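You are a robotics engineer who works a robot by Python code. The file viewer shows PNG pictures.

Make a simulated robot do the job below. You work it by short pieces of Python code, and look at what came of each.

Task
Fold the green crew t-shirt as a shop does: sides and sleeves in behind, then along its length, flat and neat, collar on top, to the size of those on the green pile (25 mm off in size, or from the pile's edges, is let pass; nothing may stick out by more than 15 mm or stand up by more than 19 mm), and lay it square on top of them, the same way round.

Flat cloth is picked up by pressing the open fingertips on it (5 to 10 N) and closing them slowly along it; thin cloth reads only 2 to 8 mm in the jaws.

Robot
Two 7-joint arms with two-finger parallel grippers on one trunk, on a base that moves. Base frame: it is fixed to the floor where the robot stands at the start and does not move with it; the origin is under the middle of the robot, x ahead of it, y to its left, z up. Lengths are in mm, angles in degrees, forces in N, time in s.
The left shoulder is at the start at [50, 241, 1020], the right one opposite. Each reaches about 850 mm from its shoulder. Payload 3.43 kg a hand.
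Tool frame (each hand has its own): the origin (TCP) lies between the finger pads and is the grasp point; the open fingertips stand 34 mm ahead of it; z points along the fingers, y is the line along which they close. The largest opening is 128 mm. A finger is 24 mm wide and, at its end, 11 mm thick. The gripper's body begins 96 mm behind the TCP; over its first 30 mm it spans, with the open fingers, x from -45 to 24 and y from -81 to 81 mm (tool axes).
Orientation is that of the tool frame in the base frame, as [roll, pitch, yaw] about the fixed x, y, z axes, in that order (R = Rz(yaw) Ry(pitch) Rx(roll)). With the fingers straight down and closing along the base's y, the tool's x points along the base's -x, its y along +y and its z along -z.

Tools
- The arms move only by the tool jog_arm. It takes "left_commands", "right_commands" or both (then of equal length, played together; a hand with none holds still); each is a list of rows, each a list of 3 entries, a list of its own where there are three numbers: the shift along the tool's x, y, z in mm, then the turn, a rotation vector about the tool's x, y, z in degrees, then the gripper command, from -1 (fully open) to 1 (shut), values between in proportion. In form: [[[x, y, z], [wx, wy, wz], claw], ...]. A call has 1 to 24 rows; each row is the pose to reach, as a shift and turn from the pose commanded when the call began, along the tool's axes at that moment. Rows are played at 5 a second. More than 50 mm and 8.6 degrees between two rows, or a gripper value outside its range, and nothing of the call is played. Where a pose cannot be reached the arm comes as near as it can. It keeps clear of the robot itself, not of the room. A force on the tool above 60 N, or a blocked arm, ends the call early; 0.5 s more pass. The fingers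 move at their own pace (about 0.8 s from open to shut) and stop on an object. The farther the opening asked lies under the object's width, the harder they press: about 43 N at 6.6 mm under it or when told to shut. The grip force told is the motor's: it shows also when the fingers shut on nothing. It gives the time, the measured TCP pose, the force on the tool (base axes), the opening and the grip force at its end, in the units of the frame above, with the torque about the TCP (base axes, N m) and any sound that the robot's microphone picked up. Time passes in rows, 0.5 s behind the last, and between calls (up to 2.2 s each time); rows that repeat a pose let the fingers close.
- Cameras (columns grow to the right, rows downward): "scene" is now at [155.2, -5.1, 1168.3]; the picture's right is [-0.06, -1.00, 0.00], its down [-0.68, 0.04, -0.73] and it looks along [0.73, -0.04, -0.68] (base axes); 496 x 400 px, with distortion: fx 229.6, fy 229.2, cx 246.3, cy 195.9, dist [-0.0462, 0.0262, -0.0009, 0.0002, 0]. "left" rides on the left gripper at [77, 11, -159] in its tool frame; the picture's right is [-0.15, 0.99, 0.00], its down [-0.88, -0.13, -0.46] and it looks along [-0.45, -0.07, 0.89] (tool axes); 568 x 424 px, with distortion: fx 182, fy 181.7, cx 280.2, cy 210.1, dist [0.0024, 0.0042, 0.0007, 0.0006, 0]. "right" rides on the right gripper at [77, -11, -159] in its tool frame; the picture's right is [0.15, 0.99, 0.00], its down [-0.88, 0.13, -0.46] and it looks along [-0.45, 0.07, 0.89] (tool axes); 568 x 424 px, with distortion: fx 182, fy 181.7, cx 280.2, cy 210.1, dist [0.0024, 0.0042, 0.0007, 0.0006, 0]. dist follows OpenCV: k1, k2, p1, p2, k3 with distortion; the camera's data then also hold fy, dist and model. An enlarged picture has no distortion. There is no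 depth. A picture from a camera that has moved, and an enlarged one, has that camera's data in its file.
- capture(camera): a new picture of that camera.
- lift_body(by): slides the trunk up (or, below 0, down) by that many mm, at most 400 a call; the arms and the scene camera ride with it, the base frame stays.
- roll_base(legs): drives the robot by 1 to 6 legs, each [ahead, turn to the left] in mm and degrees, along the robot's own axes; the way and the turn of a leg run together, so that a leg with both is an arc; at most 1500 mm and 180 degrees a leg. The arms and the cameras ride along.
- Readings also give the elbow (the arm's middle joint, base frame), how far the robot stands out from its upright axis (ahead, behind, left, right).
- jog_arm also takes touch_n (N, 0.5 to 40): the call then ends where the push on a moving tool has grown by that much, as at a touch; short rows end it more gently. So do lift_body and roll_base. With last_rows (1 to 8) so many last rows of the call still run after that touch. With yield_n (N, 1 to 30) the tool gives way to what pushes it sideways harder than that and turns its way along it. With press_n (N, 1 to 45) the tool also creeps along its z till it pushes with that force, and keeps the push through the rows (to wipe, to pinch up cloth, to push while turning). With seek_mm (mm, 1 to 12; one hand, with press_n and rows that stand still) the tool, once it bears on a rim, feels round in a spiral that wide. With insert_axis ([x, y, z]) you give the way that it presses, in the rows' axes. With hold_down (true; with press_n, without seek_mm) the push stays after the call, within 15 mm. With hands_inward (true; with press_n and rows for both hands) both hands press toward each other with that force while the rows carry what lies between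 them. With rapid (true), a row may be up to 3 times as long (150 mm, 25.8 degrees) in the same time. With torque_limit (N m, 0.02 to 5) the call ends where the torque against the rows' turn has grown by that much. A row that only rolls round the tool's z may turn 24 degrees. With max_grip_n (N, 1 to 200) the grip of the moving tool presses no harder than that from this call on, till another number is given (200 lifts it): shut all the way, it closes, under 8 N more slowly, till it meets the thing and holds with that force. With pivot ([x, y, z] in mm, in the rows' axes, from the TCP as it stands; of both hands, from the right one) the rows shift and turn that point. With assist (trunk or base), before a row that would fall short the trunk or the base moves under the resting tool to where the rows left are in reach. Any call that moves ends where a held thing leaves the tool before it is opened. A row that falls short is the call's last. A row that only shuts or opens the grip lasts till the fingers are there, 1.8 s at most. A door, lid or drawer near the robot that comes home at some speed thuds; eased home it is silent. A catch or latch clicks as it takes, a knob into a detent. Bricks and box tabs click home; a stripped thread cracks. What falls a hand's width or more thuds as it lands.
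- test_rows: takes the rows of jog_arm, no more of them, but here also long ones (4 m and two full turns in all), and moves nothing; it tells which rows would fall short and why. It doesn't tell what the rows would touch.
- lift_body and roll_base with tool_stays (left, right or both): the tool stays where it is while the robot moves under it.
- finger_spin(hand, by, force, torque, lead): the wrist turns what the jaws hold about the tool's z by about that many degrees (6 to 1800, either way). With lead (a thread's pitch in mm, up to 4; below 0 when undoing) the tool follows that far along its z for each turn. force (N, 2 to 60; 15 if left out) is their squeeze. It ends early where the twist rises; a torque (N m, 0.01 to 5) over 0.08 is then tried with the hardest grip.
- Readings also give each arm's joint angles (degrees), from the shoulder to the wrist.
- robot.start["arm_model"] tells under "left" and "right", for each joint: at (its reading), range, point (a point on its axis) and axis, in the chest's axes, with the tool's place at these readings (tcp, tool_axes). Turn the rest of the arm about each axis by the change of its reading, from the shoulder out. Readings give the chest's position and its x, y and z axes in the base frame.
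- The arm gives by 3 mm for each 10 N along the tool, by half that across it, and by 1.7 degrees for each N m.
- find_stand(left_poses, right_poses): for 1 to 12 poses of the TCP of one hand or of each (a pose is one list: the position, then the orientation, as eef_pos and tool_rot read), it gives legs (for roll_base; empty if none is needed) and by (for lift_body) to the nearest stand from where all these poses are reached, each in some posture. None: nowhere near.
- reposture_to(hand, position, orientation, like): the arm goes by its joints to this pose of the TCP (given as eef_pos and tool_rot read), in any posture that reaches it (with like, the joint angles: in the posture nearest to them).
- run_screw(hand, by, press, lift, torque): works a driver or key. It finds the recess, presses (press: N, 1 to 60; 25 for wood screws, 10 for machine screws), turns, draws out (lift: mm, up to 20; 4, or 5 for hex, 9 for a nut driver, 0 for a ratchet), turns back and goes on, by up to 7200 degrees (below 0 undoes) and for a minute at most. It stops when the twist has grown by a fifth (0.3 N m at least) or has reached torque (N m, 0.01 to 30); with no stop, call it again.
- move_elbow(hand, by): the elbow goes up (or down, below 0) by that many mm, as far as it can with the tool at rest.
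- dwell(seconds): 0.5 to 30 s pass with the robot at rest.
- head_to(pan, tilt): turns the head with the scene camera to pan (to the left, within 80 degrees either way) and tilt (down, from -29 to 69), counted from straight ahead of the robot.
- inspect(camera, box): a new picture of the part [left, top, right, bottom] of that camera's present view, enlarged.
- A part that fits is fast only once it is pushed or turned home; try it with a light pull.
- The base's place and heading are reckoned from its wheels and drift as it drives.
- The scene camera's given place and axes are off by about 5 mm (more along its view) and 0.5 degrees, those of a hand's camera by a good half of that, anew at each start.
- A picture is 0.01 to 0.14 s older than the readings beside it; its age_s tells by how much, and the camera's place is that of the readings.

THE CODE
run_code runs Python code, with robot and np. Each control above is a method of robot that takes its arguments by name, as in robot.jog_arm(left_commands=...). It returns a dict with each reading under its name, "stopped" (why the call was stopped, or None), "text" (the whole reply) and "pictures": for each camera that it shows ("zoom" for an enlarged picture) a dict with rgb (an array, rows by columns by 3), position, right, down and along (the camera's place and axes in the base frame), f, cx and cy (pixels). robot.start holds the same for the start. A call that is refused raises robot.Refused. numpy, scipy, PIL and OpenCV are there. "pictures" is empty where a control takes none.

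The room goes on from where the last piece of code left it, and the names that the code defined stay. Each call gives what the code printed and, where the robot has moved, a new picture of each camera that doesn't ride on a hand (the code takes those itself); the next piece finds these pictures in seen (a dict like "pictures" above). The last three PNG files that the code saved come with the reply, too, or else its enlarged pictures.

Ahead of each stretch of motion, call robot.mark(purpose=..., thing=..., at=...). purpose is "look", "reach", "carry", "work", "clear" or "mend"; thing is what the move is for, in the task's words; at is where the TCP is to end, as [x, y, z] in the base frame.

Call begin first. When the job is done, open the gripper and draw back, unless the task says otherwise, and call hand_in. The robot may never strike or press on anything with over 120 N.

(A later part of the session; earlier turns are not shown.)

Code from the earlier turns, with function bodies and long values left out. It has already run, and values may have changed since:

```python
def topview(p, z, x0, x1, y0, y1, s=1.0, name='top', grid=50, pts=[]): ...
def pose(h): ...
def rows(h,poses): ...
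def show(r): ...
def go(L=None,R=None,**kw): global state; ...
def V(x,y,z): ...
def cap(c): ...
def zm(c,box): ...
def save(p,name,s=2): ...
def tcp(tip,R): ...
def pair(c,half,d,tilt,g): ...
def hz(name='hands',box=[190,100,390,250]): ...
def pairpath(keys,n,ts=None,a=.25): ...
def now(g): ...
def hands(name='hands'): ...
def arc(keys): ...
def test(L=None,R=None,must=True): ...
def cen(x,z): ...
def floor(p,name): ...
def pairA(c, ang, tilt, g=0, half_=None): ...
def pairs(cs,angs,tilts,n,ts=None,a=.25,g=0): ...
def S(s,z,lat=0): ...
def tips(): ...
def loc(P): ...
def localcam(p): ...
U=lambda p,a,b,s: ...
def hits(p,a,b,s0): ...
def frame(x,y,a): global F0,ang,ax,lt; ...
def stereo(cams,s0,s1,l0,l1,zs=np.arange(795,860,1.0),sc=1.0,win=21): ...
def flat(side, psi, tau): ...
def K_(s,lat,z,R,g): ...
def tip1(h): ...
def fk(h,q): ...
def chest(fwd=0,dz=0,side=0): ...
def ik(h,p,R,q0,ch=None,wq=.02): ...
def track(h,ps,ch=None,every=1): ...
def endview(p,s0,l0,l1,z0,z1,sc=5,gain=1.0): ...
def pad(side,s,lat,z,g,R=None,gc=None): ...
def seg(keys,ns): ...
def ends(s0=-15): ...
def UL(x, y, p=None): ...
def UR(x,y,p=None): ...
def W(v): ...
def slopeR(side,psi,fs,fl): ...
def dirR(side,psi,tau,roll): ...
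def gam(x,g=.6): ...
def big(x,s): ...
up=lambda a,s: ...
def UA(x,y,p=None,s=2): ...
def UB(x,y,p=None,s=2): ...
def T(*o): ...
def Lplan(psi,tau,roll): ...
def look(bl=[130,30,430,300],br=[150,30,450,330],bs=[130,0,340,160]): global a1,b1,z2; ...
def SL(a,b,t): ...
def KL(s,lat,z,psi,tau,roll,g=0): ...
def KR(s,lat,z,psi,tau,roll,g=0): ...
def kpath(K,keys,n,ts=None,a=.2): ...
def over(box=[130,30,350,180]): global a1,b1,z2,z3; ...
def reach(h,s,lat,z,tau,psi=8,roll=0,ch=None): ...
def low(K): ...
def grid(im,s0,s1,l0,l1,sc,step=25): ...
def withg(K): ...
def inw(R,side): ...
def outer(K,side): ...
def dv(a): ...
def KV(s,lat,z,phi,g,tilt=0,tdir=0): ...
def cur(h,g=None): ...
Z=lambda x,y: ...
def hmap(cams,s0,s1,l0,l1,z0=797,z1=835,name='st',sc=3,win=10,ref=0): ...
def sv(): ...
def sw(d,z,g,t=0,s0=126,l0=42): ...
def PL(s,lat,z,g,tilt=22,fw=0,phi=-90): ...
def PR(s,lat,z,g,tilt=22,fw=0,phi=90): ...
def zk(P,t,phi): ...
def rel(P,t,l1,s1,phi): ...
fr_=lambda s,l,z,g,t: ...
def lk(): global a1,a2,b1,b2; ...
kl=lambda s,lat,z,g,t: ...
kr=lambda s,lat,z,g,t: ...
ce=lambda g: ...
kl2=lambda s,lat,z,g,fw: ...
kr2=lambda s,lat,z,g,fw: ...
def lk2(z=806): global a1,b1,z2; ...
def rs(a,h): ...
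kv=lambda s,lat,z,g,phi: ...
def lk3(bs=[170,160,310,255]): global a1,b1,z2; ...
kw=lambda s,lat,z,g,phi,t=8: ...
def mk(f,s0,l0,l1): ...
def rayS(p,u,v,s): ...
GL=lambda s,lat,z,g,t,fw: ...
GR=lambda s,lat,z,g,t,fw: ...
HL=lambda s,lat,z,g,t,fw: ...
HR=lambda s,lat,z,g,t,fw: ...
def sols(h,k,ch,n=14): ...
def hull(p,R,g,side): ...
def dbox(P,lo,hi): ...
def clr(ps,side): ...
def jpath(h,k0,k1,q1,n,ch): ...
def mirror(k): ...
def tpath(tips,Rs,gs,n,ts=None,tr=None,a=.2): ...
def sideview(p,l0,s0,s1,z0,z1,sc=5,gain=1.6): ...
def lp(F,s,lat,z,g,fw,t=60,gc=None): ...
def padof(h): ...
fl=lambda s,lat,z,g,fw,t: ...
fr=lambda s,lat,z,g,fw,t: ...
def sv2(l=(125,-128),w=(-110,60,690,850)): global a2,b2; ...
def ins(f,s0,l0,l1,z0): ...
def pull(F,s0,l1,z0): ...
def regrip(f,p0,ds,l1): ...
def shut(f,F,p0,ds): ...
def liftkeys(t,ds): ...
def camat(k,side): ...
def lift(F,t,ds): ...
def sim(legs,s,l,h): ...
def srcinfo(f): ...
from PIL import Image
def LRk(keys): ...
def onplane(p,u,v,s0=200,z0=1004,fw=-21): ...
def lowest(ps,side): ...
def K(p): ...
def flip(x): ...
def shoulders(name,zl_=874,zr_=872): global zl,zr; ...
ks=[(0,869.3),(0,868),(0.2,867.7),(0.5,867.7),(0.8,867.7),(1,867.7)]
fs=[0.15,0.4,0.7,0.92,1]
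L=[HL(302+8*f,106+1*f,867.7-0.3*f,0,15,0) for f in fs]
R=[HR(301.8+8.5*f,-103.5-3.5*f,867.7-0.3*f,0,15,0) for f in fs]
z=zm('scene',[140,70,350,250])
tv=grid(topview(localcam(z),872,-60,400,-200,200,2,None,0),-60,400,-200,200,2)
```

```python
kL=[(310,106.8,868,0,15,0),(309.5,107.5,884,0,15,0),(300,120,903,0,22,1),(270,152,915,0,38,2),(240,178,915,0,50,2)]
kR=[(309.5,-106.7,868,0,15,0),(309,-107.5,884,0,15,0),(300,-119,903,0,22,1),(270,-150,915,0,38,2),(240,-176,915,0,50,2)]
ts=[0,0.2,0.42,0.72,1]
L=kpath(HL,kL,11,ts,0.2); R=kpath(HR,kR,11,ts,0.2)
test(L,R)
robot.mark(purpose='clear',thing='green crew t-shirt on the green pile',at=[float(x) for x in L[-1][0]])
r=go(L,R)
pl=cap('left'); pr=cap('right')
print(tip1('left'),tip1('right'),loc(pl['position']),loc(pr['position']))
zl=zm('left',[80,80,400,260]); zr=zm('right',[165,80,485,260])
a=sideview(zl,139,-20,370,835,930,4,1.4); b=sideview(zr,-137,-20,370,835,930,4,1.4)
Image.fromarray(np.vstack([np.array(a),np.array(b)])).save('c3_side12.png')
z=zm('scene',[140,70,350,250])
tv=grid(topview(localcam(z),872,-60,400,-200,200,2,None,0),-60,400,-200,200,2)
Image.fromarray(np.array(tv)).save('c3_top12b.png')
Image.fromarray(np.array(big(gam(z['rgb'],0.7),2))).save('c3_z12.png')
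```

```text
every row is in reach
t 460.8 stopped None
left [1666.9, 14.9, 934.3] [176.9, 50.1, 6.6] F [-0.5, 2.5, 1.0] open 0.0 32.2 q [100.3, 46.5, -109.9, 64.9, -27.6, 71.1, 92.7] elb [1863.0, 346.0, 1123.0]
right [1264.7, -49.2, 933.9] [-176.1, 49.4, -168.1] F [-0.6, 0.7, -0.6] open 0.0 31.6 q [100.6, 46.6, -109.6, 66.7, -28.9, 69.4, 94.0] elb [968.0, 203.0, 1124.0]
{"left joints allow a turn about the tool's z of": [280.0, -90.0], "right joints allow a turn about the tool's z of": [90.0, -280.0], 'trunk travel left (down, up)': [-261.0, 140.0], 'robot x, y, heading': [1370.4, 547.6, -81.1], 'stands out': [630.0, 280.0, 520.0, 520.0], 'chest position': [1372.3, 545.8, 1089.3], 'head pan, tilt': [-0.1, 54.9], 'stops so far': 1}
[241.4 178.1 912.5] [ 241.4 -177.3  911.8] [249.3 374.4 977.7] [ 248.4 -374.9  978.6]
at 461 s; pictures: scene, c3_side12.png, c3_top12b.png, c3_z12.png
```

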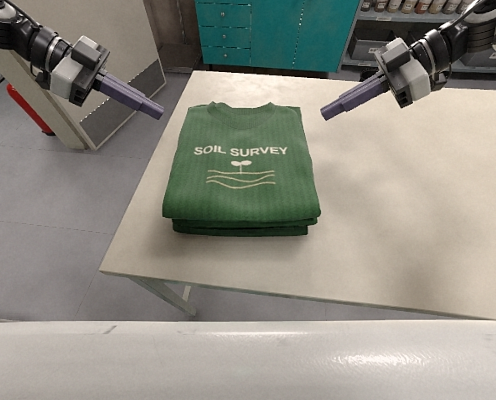

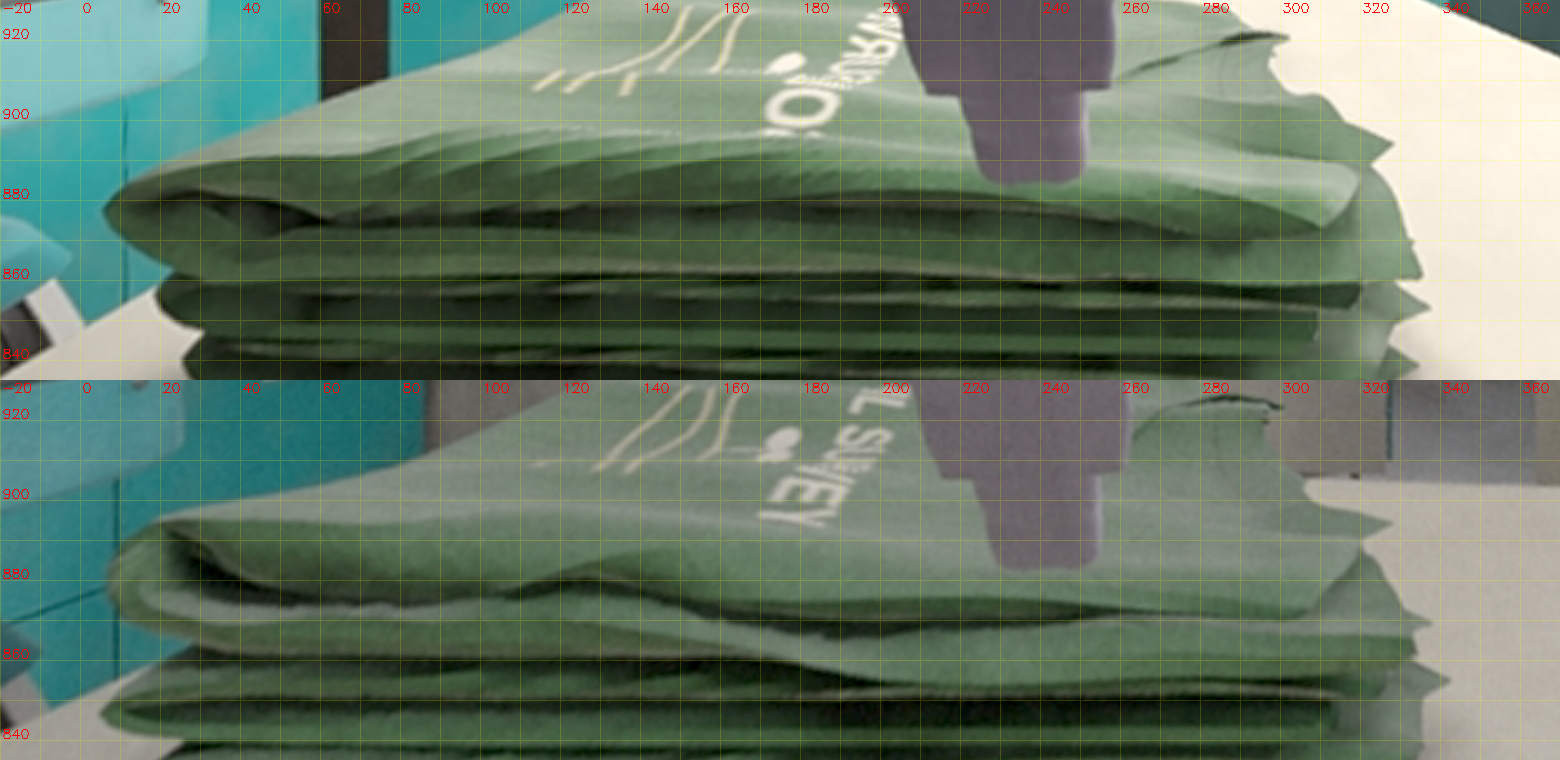

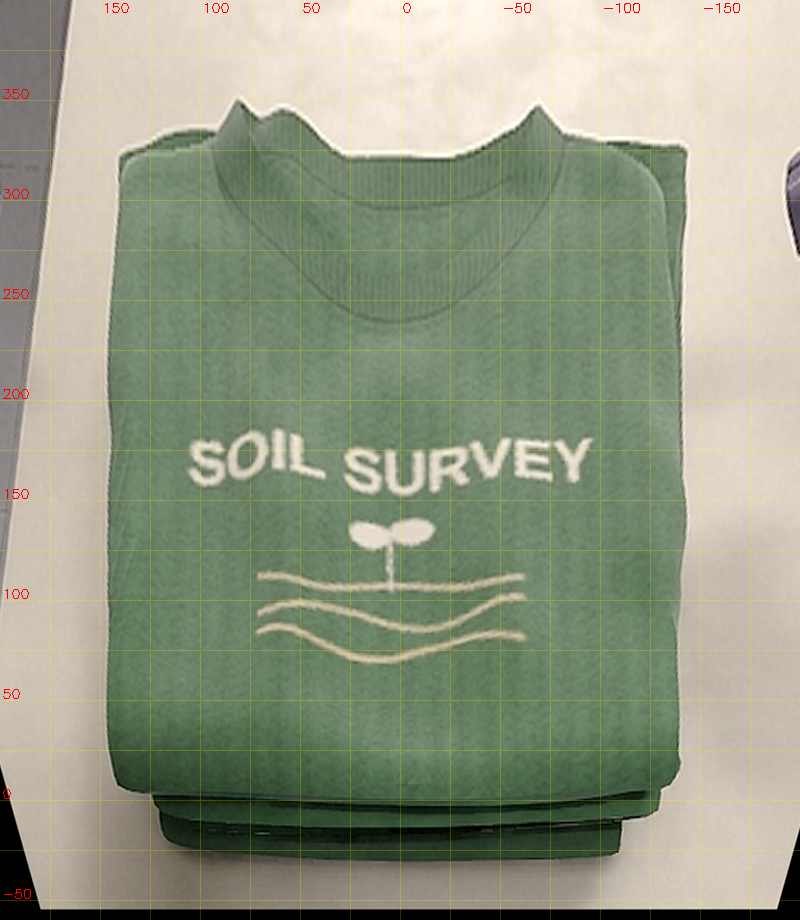

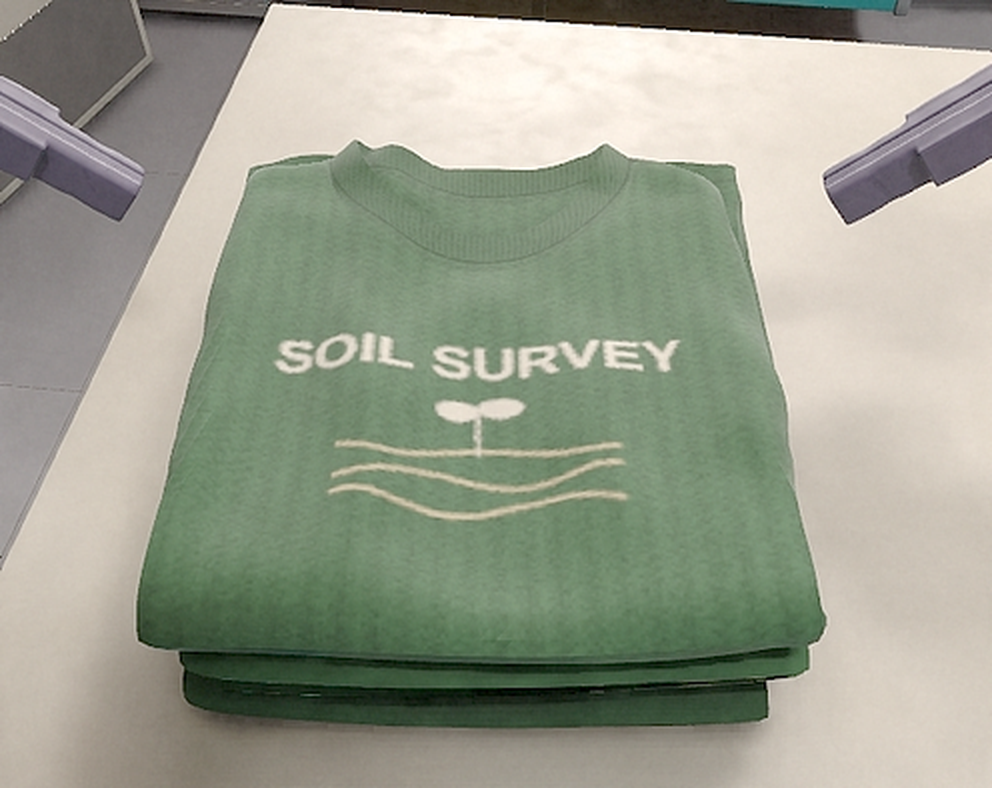

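```python
zl2=zm('left',[130,150,300,260]); zr2=zm('right',[265,150,435,260]); zs2=zm('scene',[180,130,305,205])
ims=[]
for q in (zs2,zl2,zr2):
    ims.append(np.array(grid(topview(localcam(q),884,40,220,-130,130,4,None,0),40,220,-130,130,4,10)))
Image.fromarray(np.vstack([np.hstack(ims[:2]),np.hstack([ims[2],ims[2]*0])])).resize((1664,1152)).save('c3_tri.png')
print(loc(zs2['position']))
a=sideview(zl,-120,-120,420,850,920,3,1.3); b=sideview(zr,120,-120,420,850,920,3,1.3)
Image.fromarray(np.vstack([np.array(a),np.array(b)])).save('c3_far.png')
```

```text
[-188.4   -3.7 1224.9]
at 461 s; pictures: c3_tri.png, c3_far.png
```

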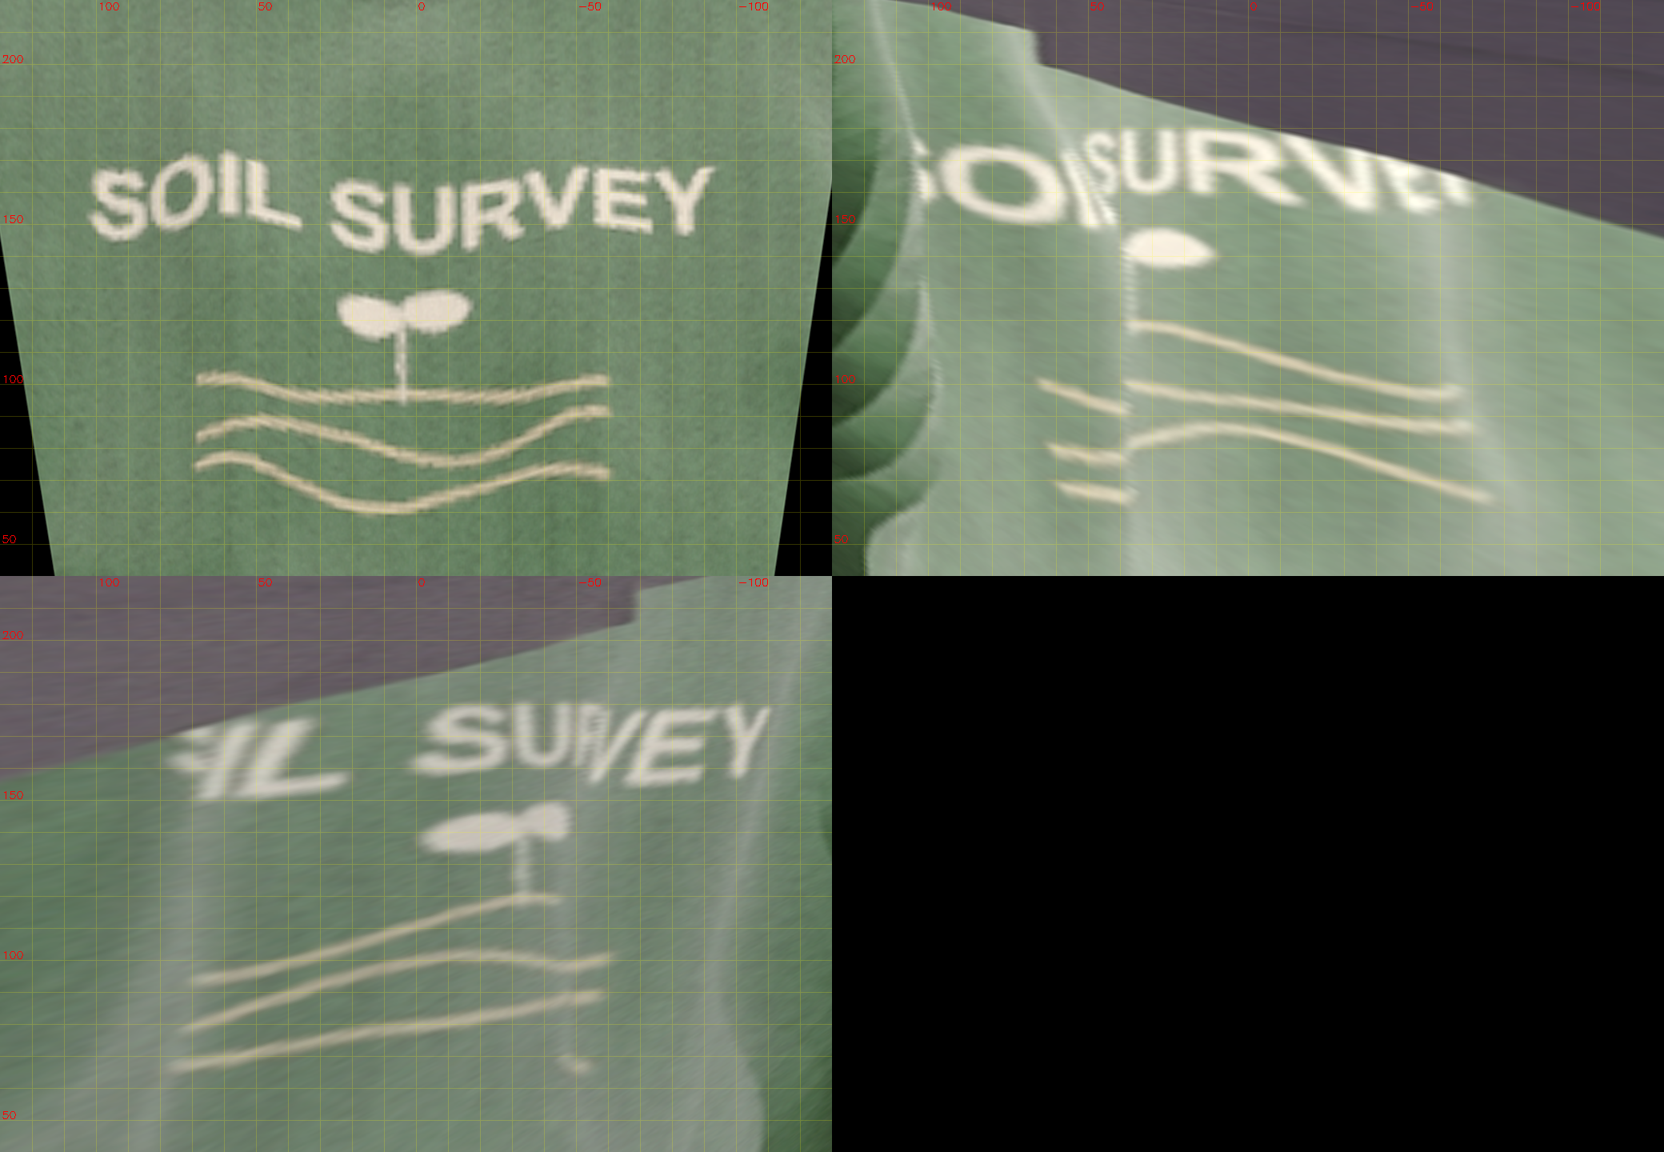

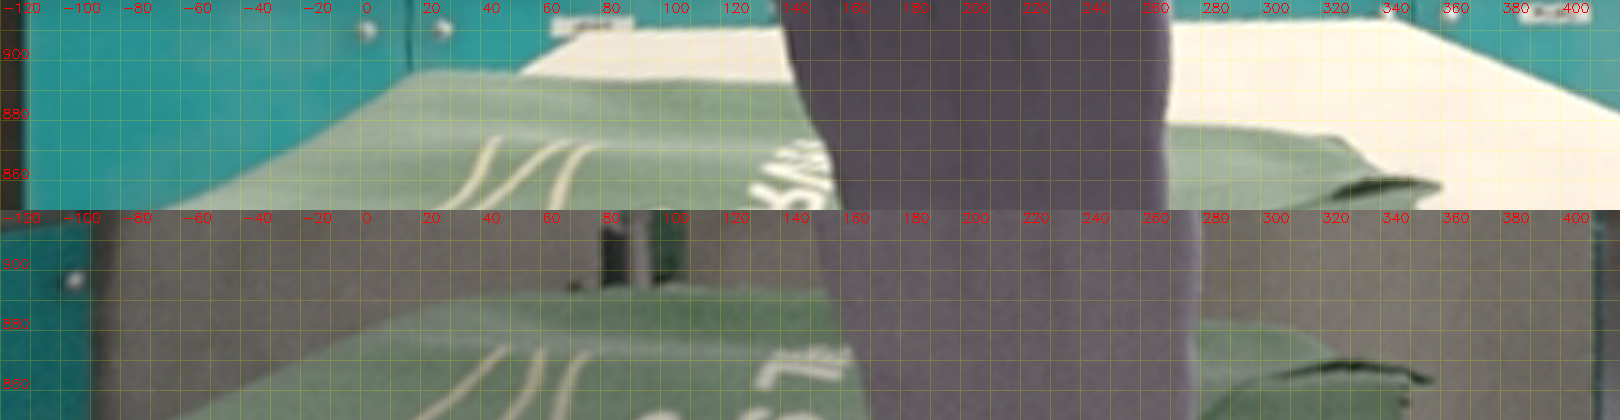

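```python
kL=[(241.4,178,912.5,0,50,2),(262,150,918,18,35,0.5),(281,122,910,38,17,-1.3),(287,115.5,896,38,10.5,-2),(287,115,888,38,10,-2)]
kR=[(241.4,-177.3,912,0,50,2),(262,-144,918,18,35,0.5),(281,-112,910,38,17,-1.3),(287,-104.5,896,38,10.5,-2),(287,-104,888,38,10,-2)]
ts=[0,0.32,0.66,0.88,1]
L=kpath(HL,kL,11,ts,0.2); R=kpath(HR,kR,11,ts,0.2)
test(L,R)
robot.mark(purpose='reach',thing='shoulders of the green crew t-shirt',at=[float(x) for x in HL(287,115,868,0,10,-2)[0]])
r=go(L,R)
print(tip1('left'),tip1('right'))
shoulders('c3_top13',876,875)
z=zm('scene',[170,70,320,150])
Image.fromarray(np.array(big(gam(z['rgb'],0.7),2))).save('c3_z13.png')
```

```text
every row is in reach
t 463.3 stopped None
left [1592.9, -45.2, 920.7] [-177.7, 10.0, 9.6] F [-1.1, 1.1, 2.0] open 38.4 0.1 q [107.7, 9.0, -125.1, 40.7, -44.1, 82.0, 113.3] elb [1697.0, 246.0, 1173.0]
right [1365.6, -81.8, 921.0] [177.7, 10.1, -171.0] F [-0.9, 0.7, -0.4] open 37.9 0.1 q [106.6, 6.9, -122.7, 38.7, -45.7, 82.9, 114.3] elb [1169.0, 159.0, 1168.0]
{"left joints allow a turn about the tool's z of": [290.0, -60.0], "right joints allow a turn about the tool's z of": [60.0, -290.0], 'trunk travel left (down, up)': [-261.0, 140.0], 'robot x, y, heading': [1370.4, 547.6, -81.1], 'stands out': [690.0, 280.0, 350.0, 340.0], 'chest position': [1372.5, 545.8, 1089.7], 'head pan, tilt': [-0.1, 54.9], 'stops so far': 1}
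[287.  115.7 887.2] [ 287.2 -102.7  887.6]
at 463 s; pictures: scene, c3_top13.png, c3_z13.png
```

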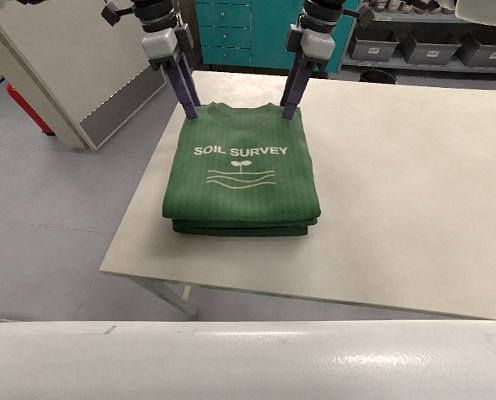

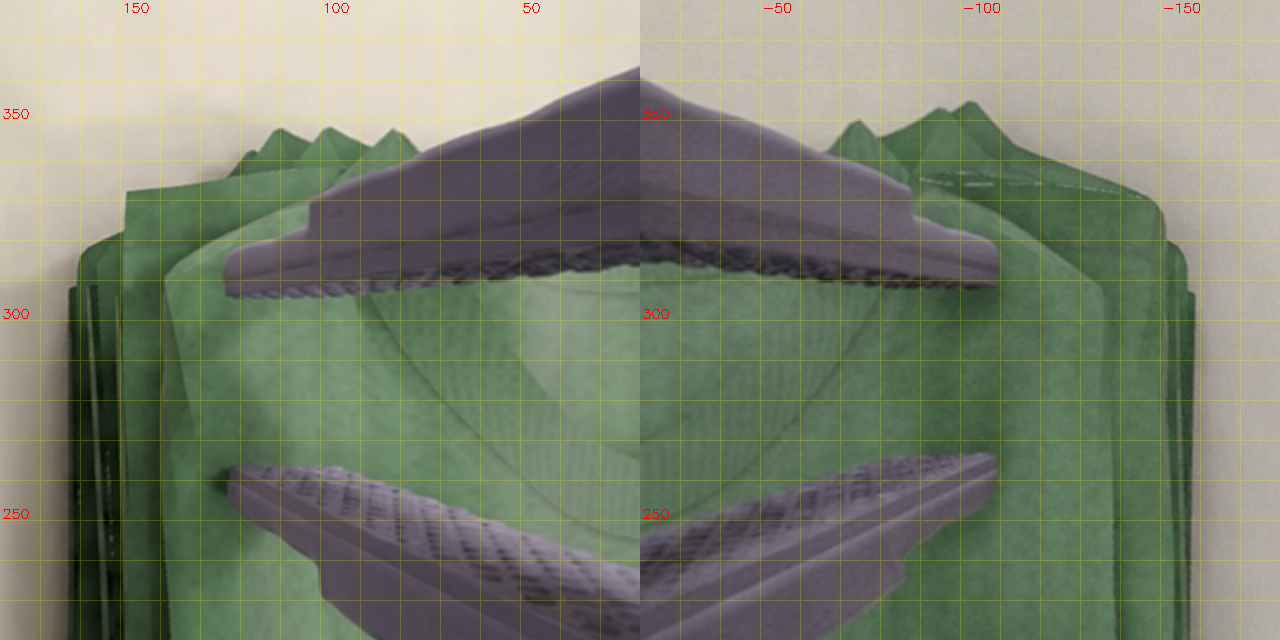

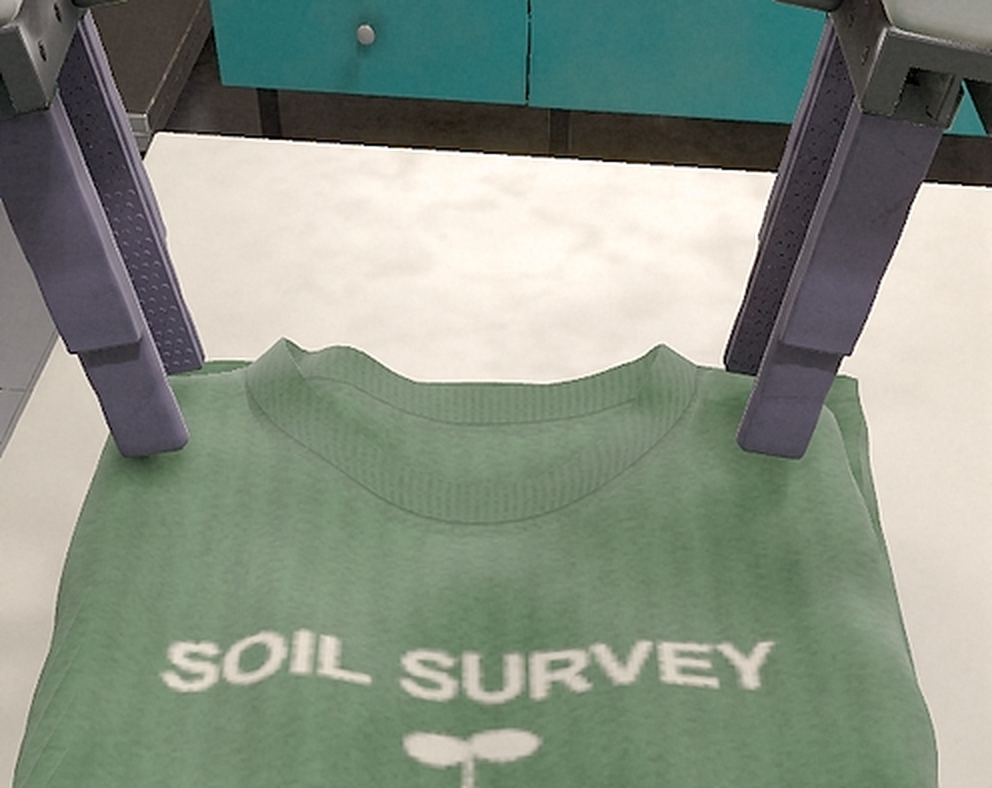

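```python
zs_=[883,877,872.5,869.5]
L=[HL(286-0.3*i,115,z,38,10,-2) for i,z in enumerate(zs_)]; R=[HR(286-0.3*i,-104,z,38,10,-2) for i,z in enumerate(zs_)]
r=go(L,R)
print(tip1('left'),tip1('right'))
robot.mark(purpose='work',thing='shoulders of the green crew t-shirt, pinched up',at=[float(x) for x in HL(272,115,868,0,10,-2)[0]])
gs=[38,38,38,33,28,23,18,13,8,3,0,0,0]
sh=[0,0,0,0,-2,-4,-6,-8,-10,-12,-13.5,-14,-14]
def rel(h,gs,sh):
    p,Rr=pose(h)[:2]
    d=S(1,0,0)-S(0,0,0)
    return [(p+d*x,Rr,g) for g,x in zip(gs,sh)]
L=rel('left',gs,sh); R=rel('right',gs,sh)
print(rows('left',L)[-1])
r=go(L,R,press_n=7)
print(tip1('left'),tip1('right'))
shoulders('c3_top14',874,873)
z=zm('scene',[170,70,320,150])
Image.fromarray(np.array(big(gam(z['rgb'],0.7),2))).save('c3_z14.png')
```

```text
t 464.5 stopped None
left [1591.7, -43.4, 904.2] [-178.3, 10.0, 9.5] F [0.2, 0.9, 2.9] open 38.4 0.0 q [107.2, 10.2, -125.4, 44.2, -45.0, 78.7, 114.5] elb [1704.0, 247.0, 1170.0]
right [1363.1, -79.5, 904.0] [178.4, 10.2, -171.4] F [-0.3, -0.2, 1.0] open 37.9 0.1 q [106.3, 8.9, -123.2, 43.4, -46.6, 79.1, 116.2] elb [1159.0, 158.0, 1166.0]
{"left joints allow a turn about the tool's z of": [290.0, -60.0], "right joints allow a turn about the tool's z of": [60.0, -290.0], 'trunk travel left (down, up)': [-261.0, 140.0], 'robot x, y, heading': [1370.4, 547.6, -81.1], 'stands out': [680.0, 280.0, 350.0, 350.0], 'chest position': [1372.4, 545.9, 1089.7], 'head pan, tilt': [-0.1, 54.9], 'stops so far': 1}
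[285.4 114.8 870.7] [ 284.9 -104.7  870.6]
[[0.1, -13.99, 0.4], [0.0, 0.0, 0.0], 1.0]
t 467.8 stopped None
left [1588.8, -30.9, 902.2] [-178.7, 10.1, 9.6] F [-0.3, -1.7, 7.2] open 2.6 13.4 q [109.3, 13.0, -125.8, 51.8, -45.7, 75.4, 117.6] elb [1718.0, 254.0, 1179.0]
right [1363.0, -66.9, 902.6] [178.5, 10.2, -171.5] F [0.7, -3.3, 7.3] open 2.7 20.3 q [108.0, 11.2, -123.4, 50.1, -47.2, 76.5, 119.1] elb [1145.0, 158.9, 1174.0]
{"left joints allow a turn about the tool's z of": [290.0, -60.0], "right joints allow a turn about the tool's z of": [60.0, -290.0], 'trunk travel left (down, up)': [-261.0, 140.0], 'robot x, y, heading': [1370.4, 547.6, -81.1], 'stands out': [670.0, 280.0, 370.0, 360.0], 'chest position': [1372.4, 546.3, 1089.7], 'head pan, tilt': [-0.1, 54.9], 'stops so far': 1}
[272.8 113.8 868.7] [ 272.6 -102.8  869.1]
at 468 s; pictures: scene, c3_top14.png, c3_z14.png
```

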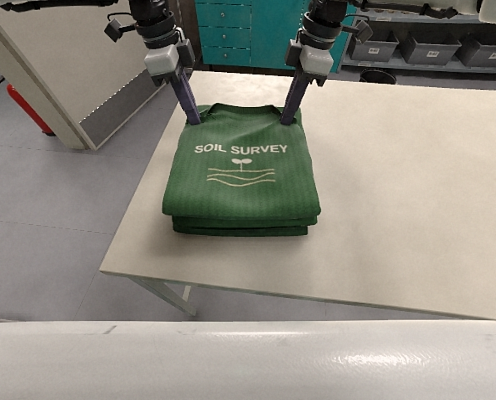

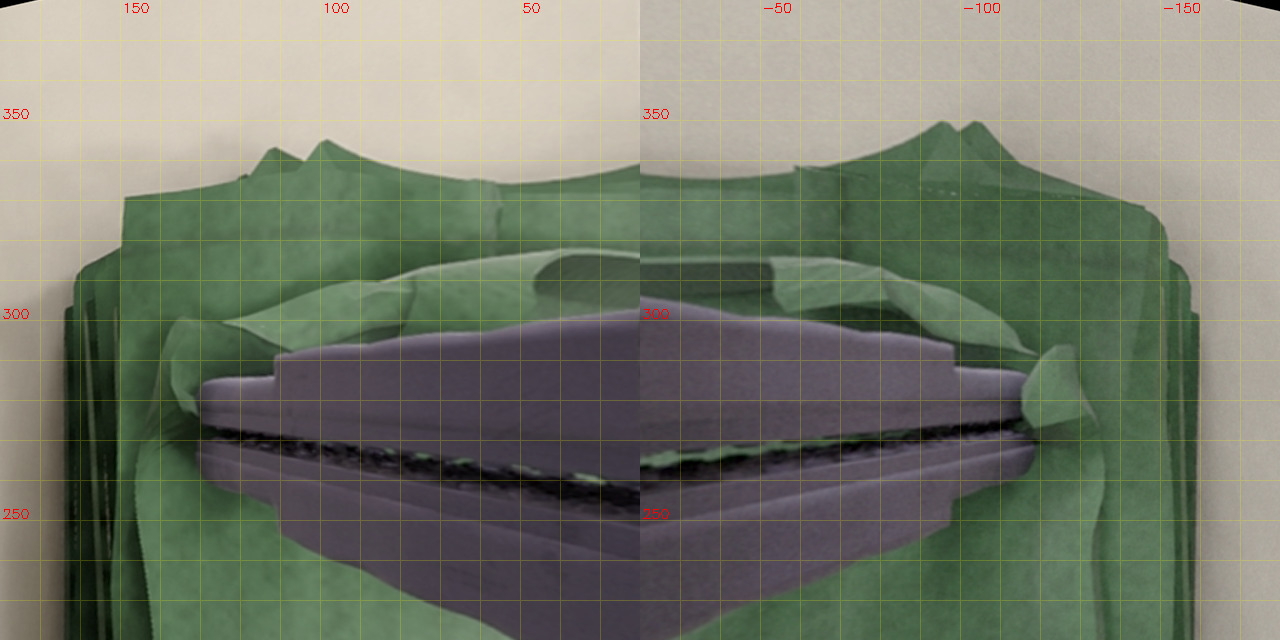

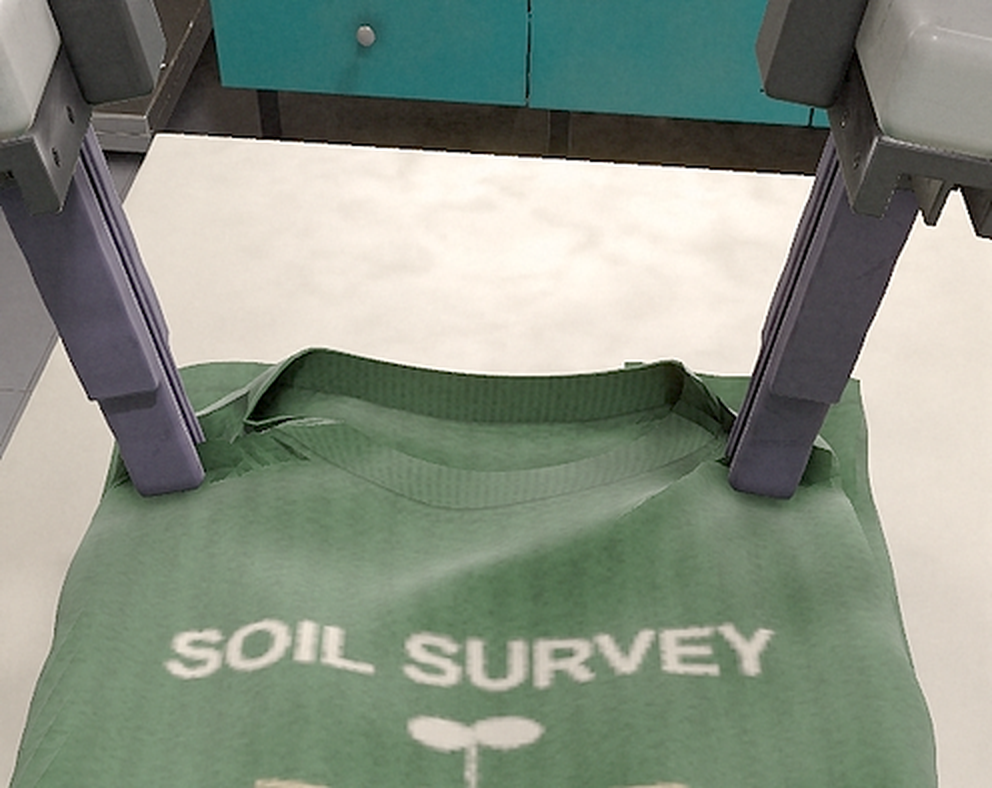

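```python
zl=zm('left',[225,130,355,240]); zr=zm('right',[210,130,340,240])
a=np.array(big(gam(zl['rgb'],0.7),1.5)); b=np.array(big(gam(zr['rgb'],0.7),1.5))
Image.fromarray(np.hstack([a[::-1,::-1],b[::-1,::-1]])).save('c3_z15.png')
z=zm('scene',[180,90,310,140])
Image.fromarray(np.array(big(gam(z['rgb'],0.6),3))).save('c3_z15s.png')
z=zm('scene',[140,70,350,250])
tv=grid(topview(localcam(z),872,-60,400,-200,200,2,None,0),-60,400,-200,200,2)
Image.fromarray(np.array(tv)).save('c3_top15b.png')
```

```text
at 468 s; pictures: c3_z15.png, c3_z15s.png, c3_top15b.png
```

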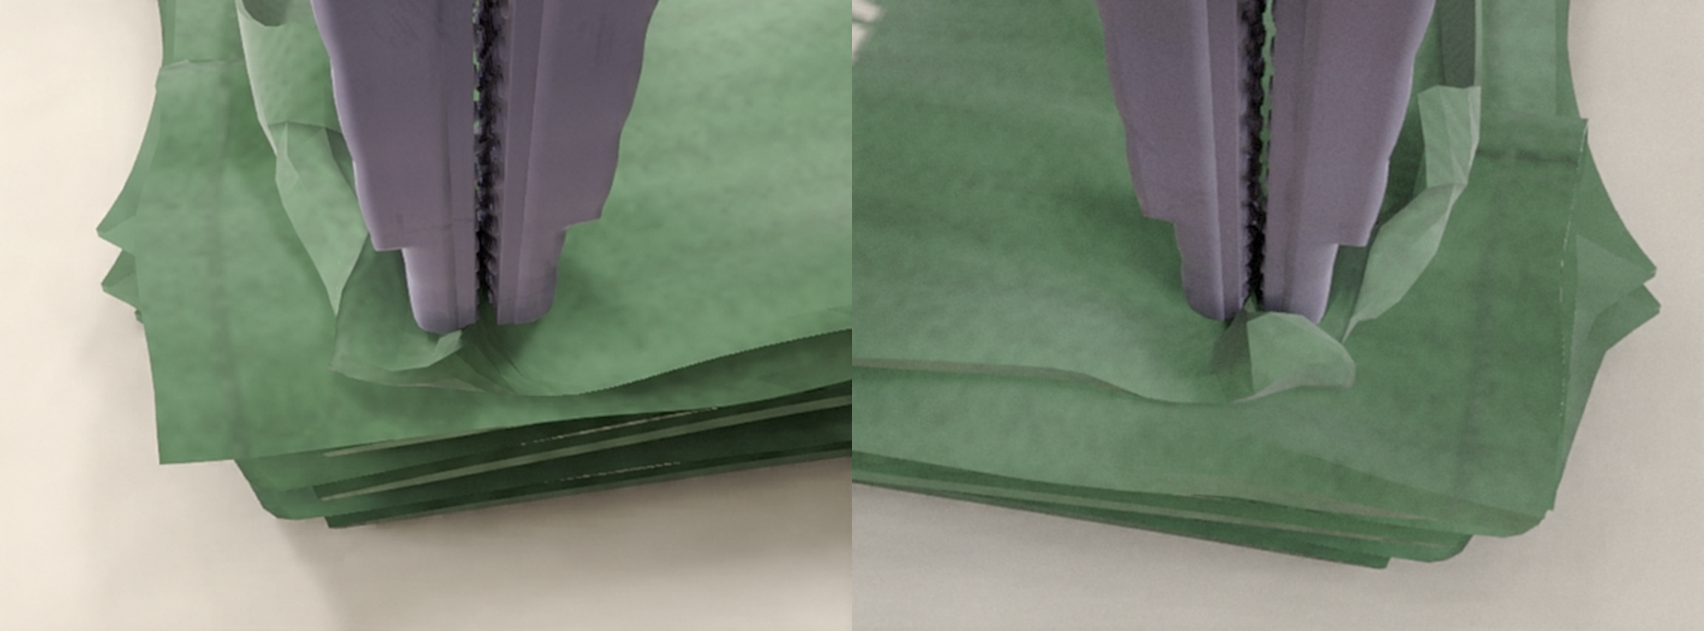

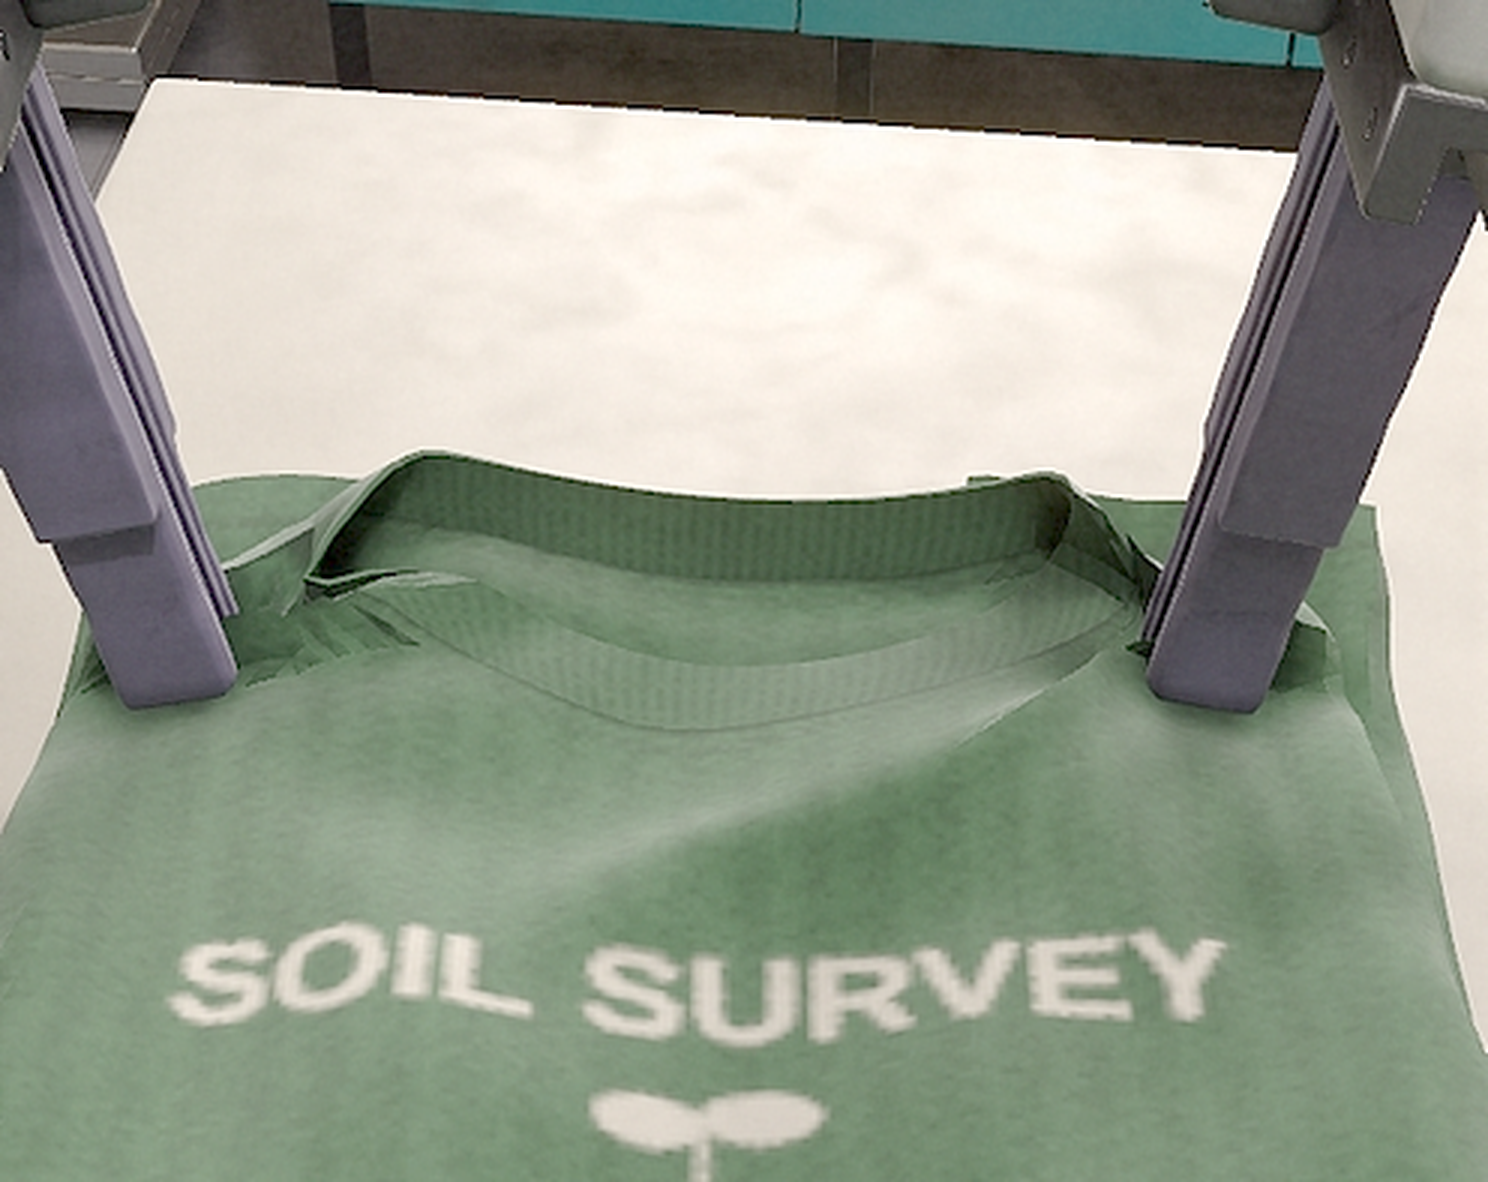

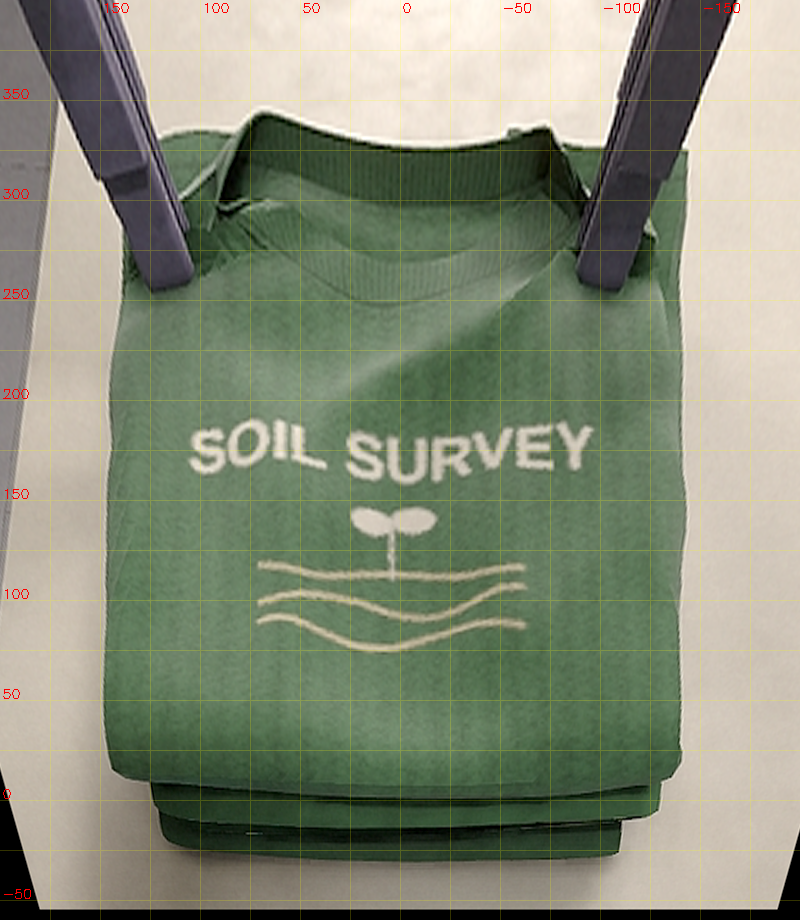

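```python
ks=[(0,872),(0.08,878),(0.3,883),(0.6,885),(0.87,885),(1,885)]
L=[HL(272.8+10*f,114+1.5*f,z,0,10,-2) for f,z in ks]; R=[HR(272.6+13*f,-103-8.5*f,z,0,10,-2) for f,z in ks]
test(L,R)
robot.mark(purpose='work',thing='collar half of the green crew t-shirt, drawn over its hem',at=[float(x) for x in L[-1][0]])
r=go(L,R)
print(tip1('left'),tip1('right'))
zl=zm('left',[215,120,365,240]); zr=zm('right',[200,120,350,240])
a=np.array(big(gam(zl['rgb'],0.7),1.5)); b=np.array(big(gam(zr['rgb'],0.7),1.5))
Image.fromarray(np.hstack([a[::-1,::-1],b[::-1,::-1]])).save('c3_z16.png')
z=zm('scene',[180,85,310,140])
Image.fromarray(np.array(big(gam(z['rgb'],0.6),2.5))).save('c3_z16s.png')
z=zm('scene',[140,70,350,250])
tv=grid(topview(localcam(z),872,-60,400,-200,200,2,None,0),-60,400,-200,200,2)
Image.fromarray(np.array(tv)).save('c3_top16b.png')
```

```text
every row is in reach
t 469.2 stopped None
left [1591.5, -39.7, 914.4] [-177.6, 10.2, 9.3] F [-2.1, 2.0, 0.4] open 2.4 12.5 q [108.0, 10.5, -124.8, 44.3, -44.7, 80.4, 114.3] elb [1705.0, 248.0, 1174.0]
right [1356.2, -79.9, 914.6] [177.9, 10.3, -171.0] F [0.6, 2.1, -0.4] open 2.7 21.3 q [106.9, 9.4, -122.6, 42.6, -46.6, 81.1, 115.0] elb [1156.0, 158.0, 1169.0]
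{"left joints allow a turn about the tool's z of": [290.0, -60.0], "right joints allow a turn about the tool's z of": [60.0, -290.0], 'trunk travel left (down, up)': [-261.0, 140.0], 'robot x, y, heading': [1370.4, 547.6, -81.1], 'stands out': [690.0, 280.0, 360.0, 350.0], 'chest position': [1372.4, 545.8, 1089.6], 'head pan, tilt': [-0.1, 54.9], 'stops so far': 1}
[281.3 115.1 881. ] [ 283.9 -111.5  881.2]
at 469 s; pictures: scene, c3_z16.png, c3_z16s.png, c3_top16b.png
```

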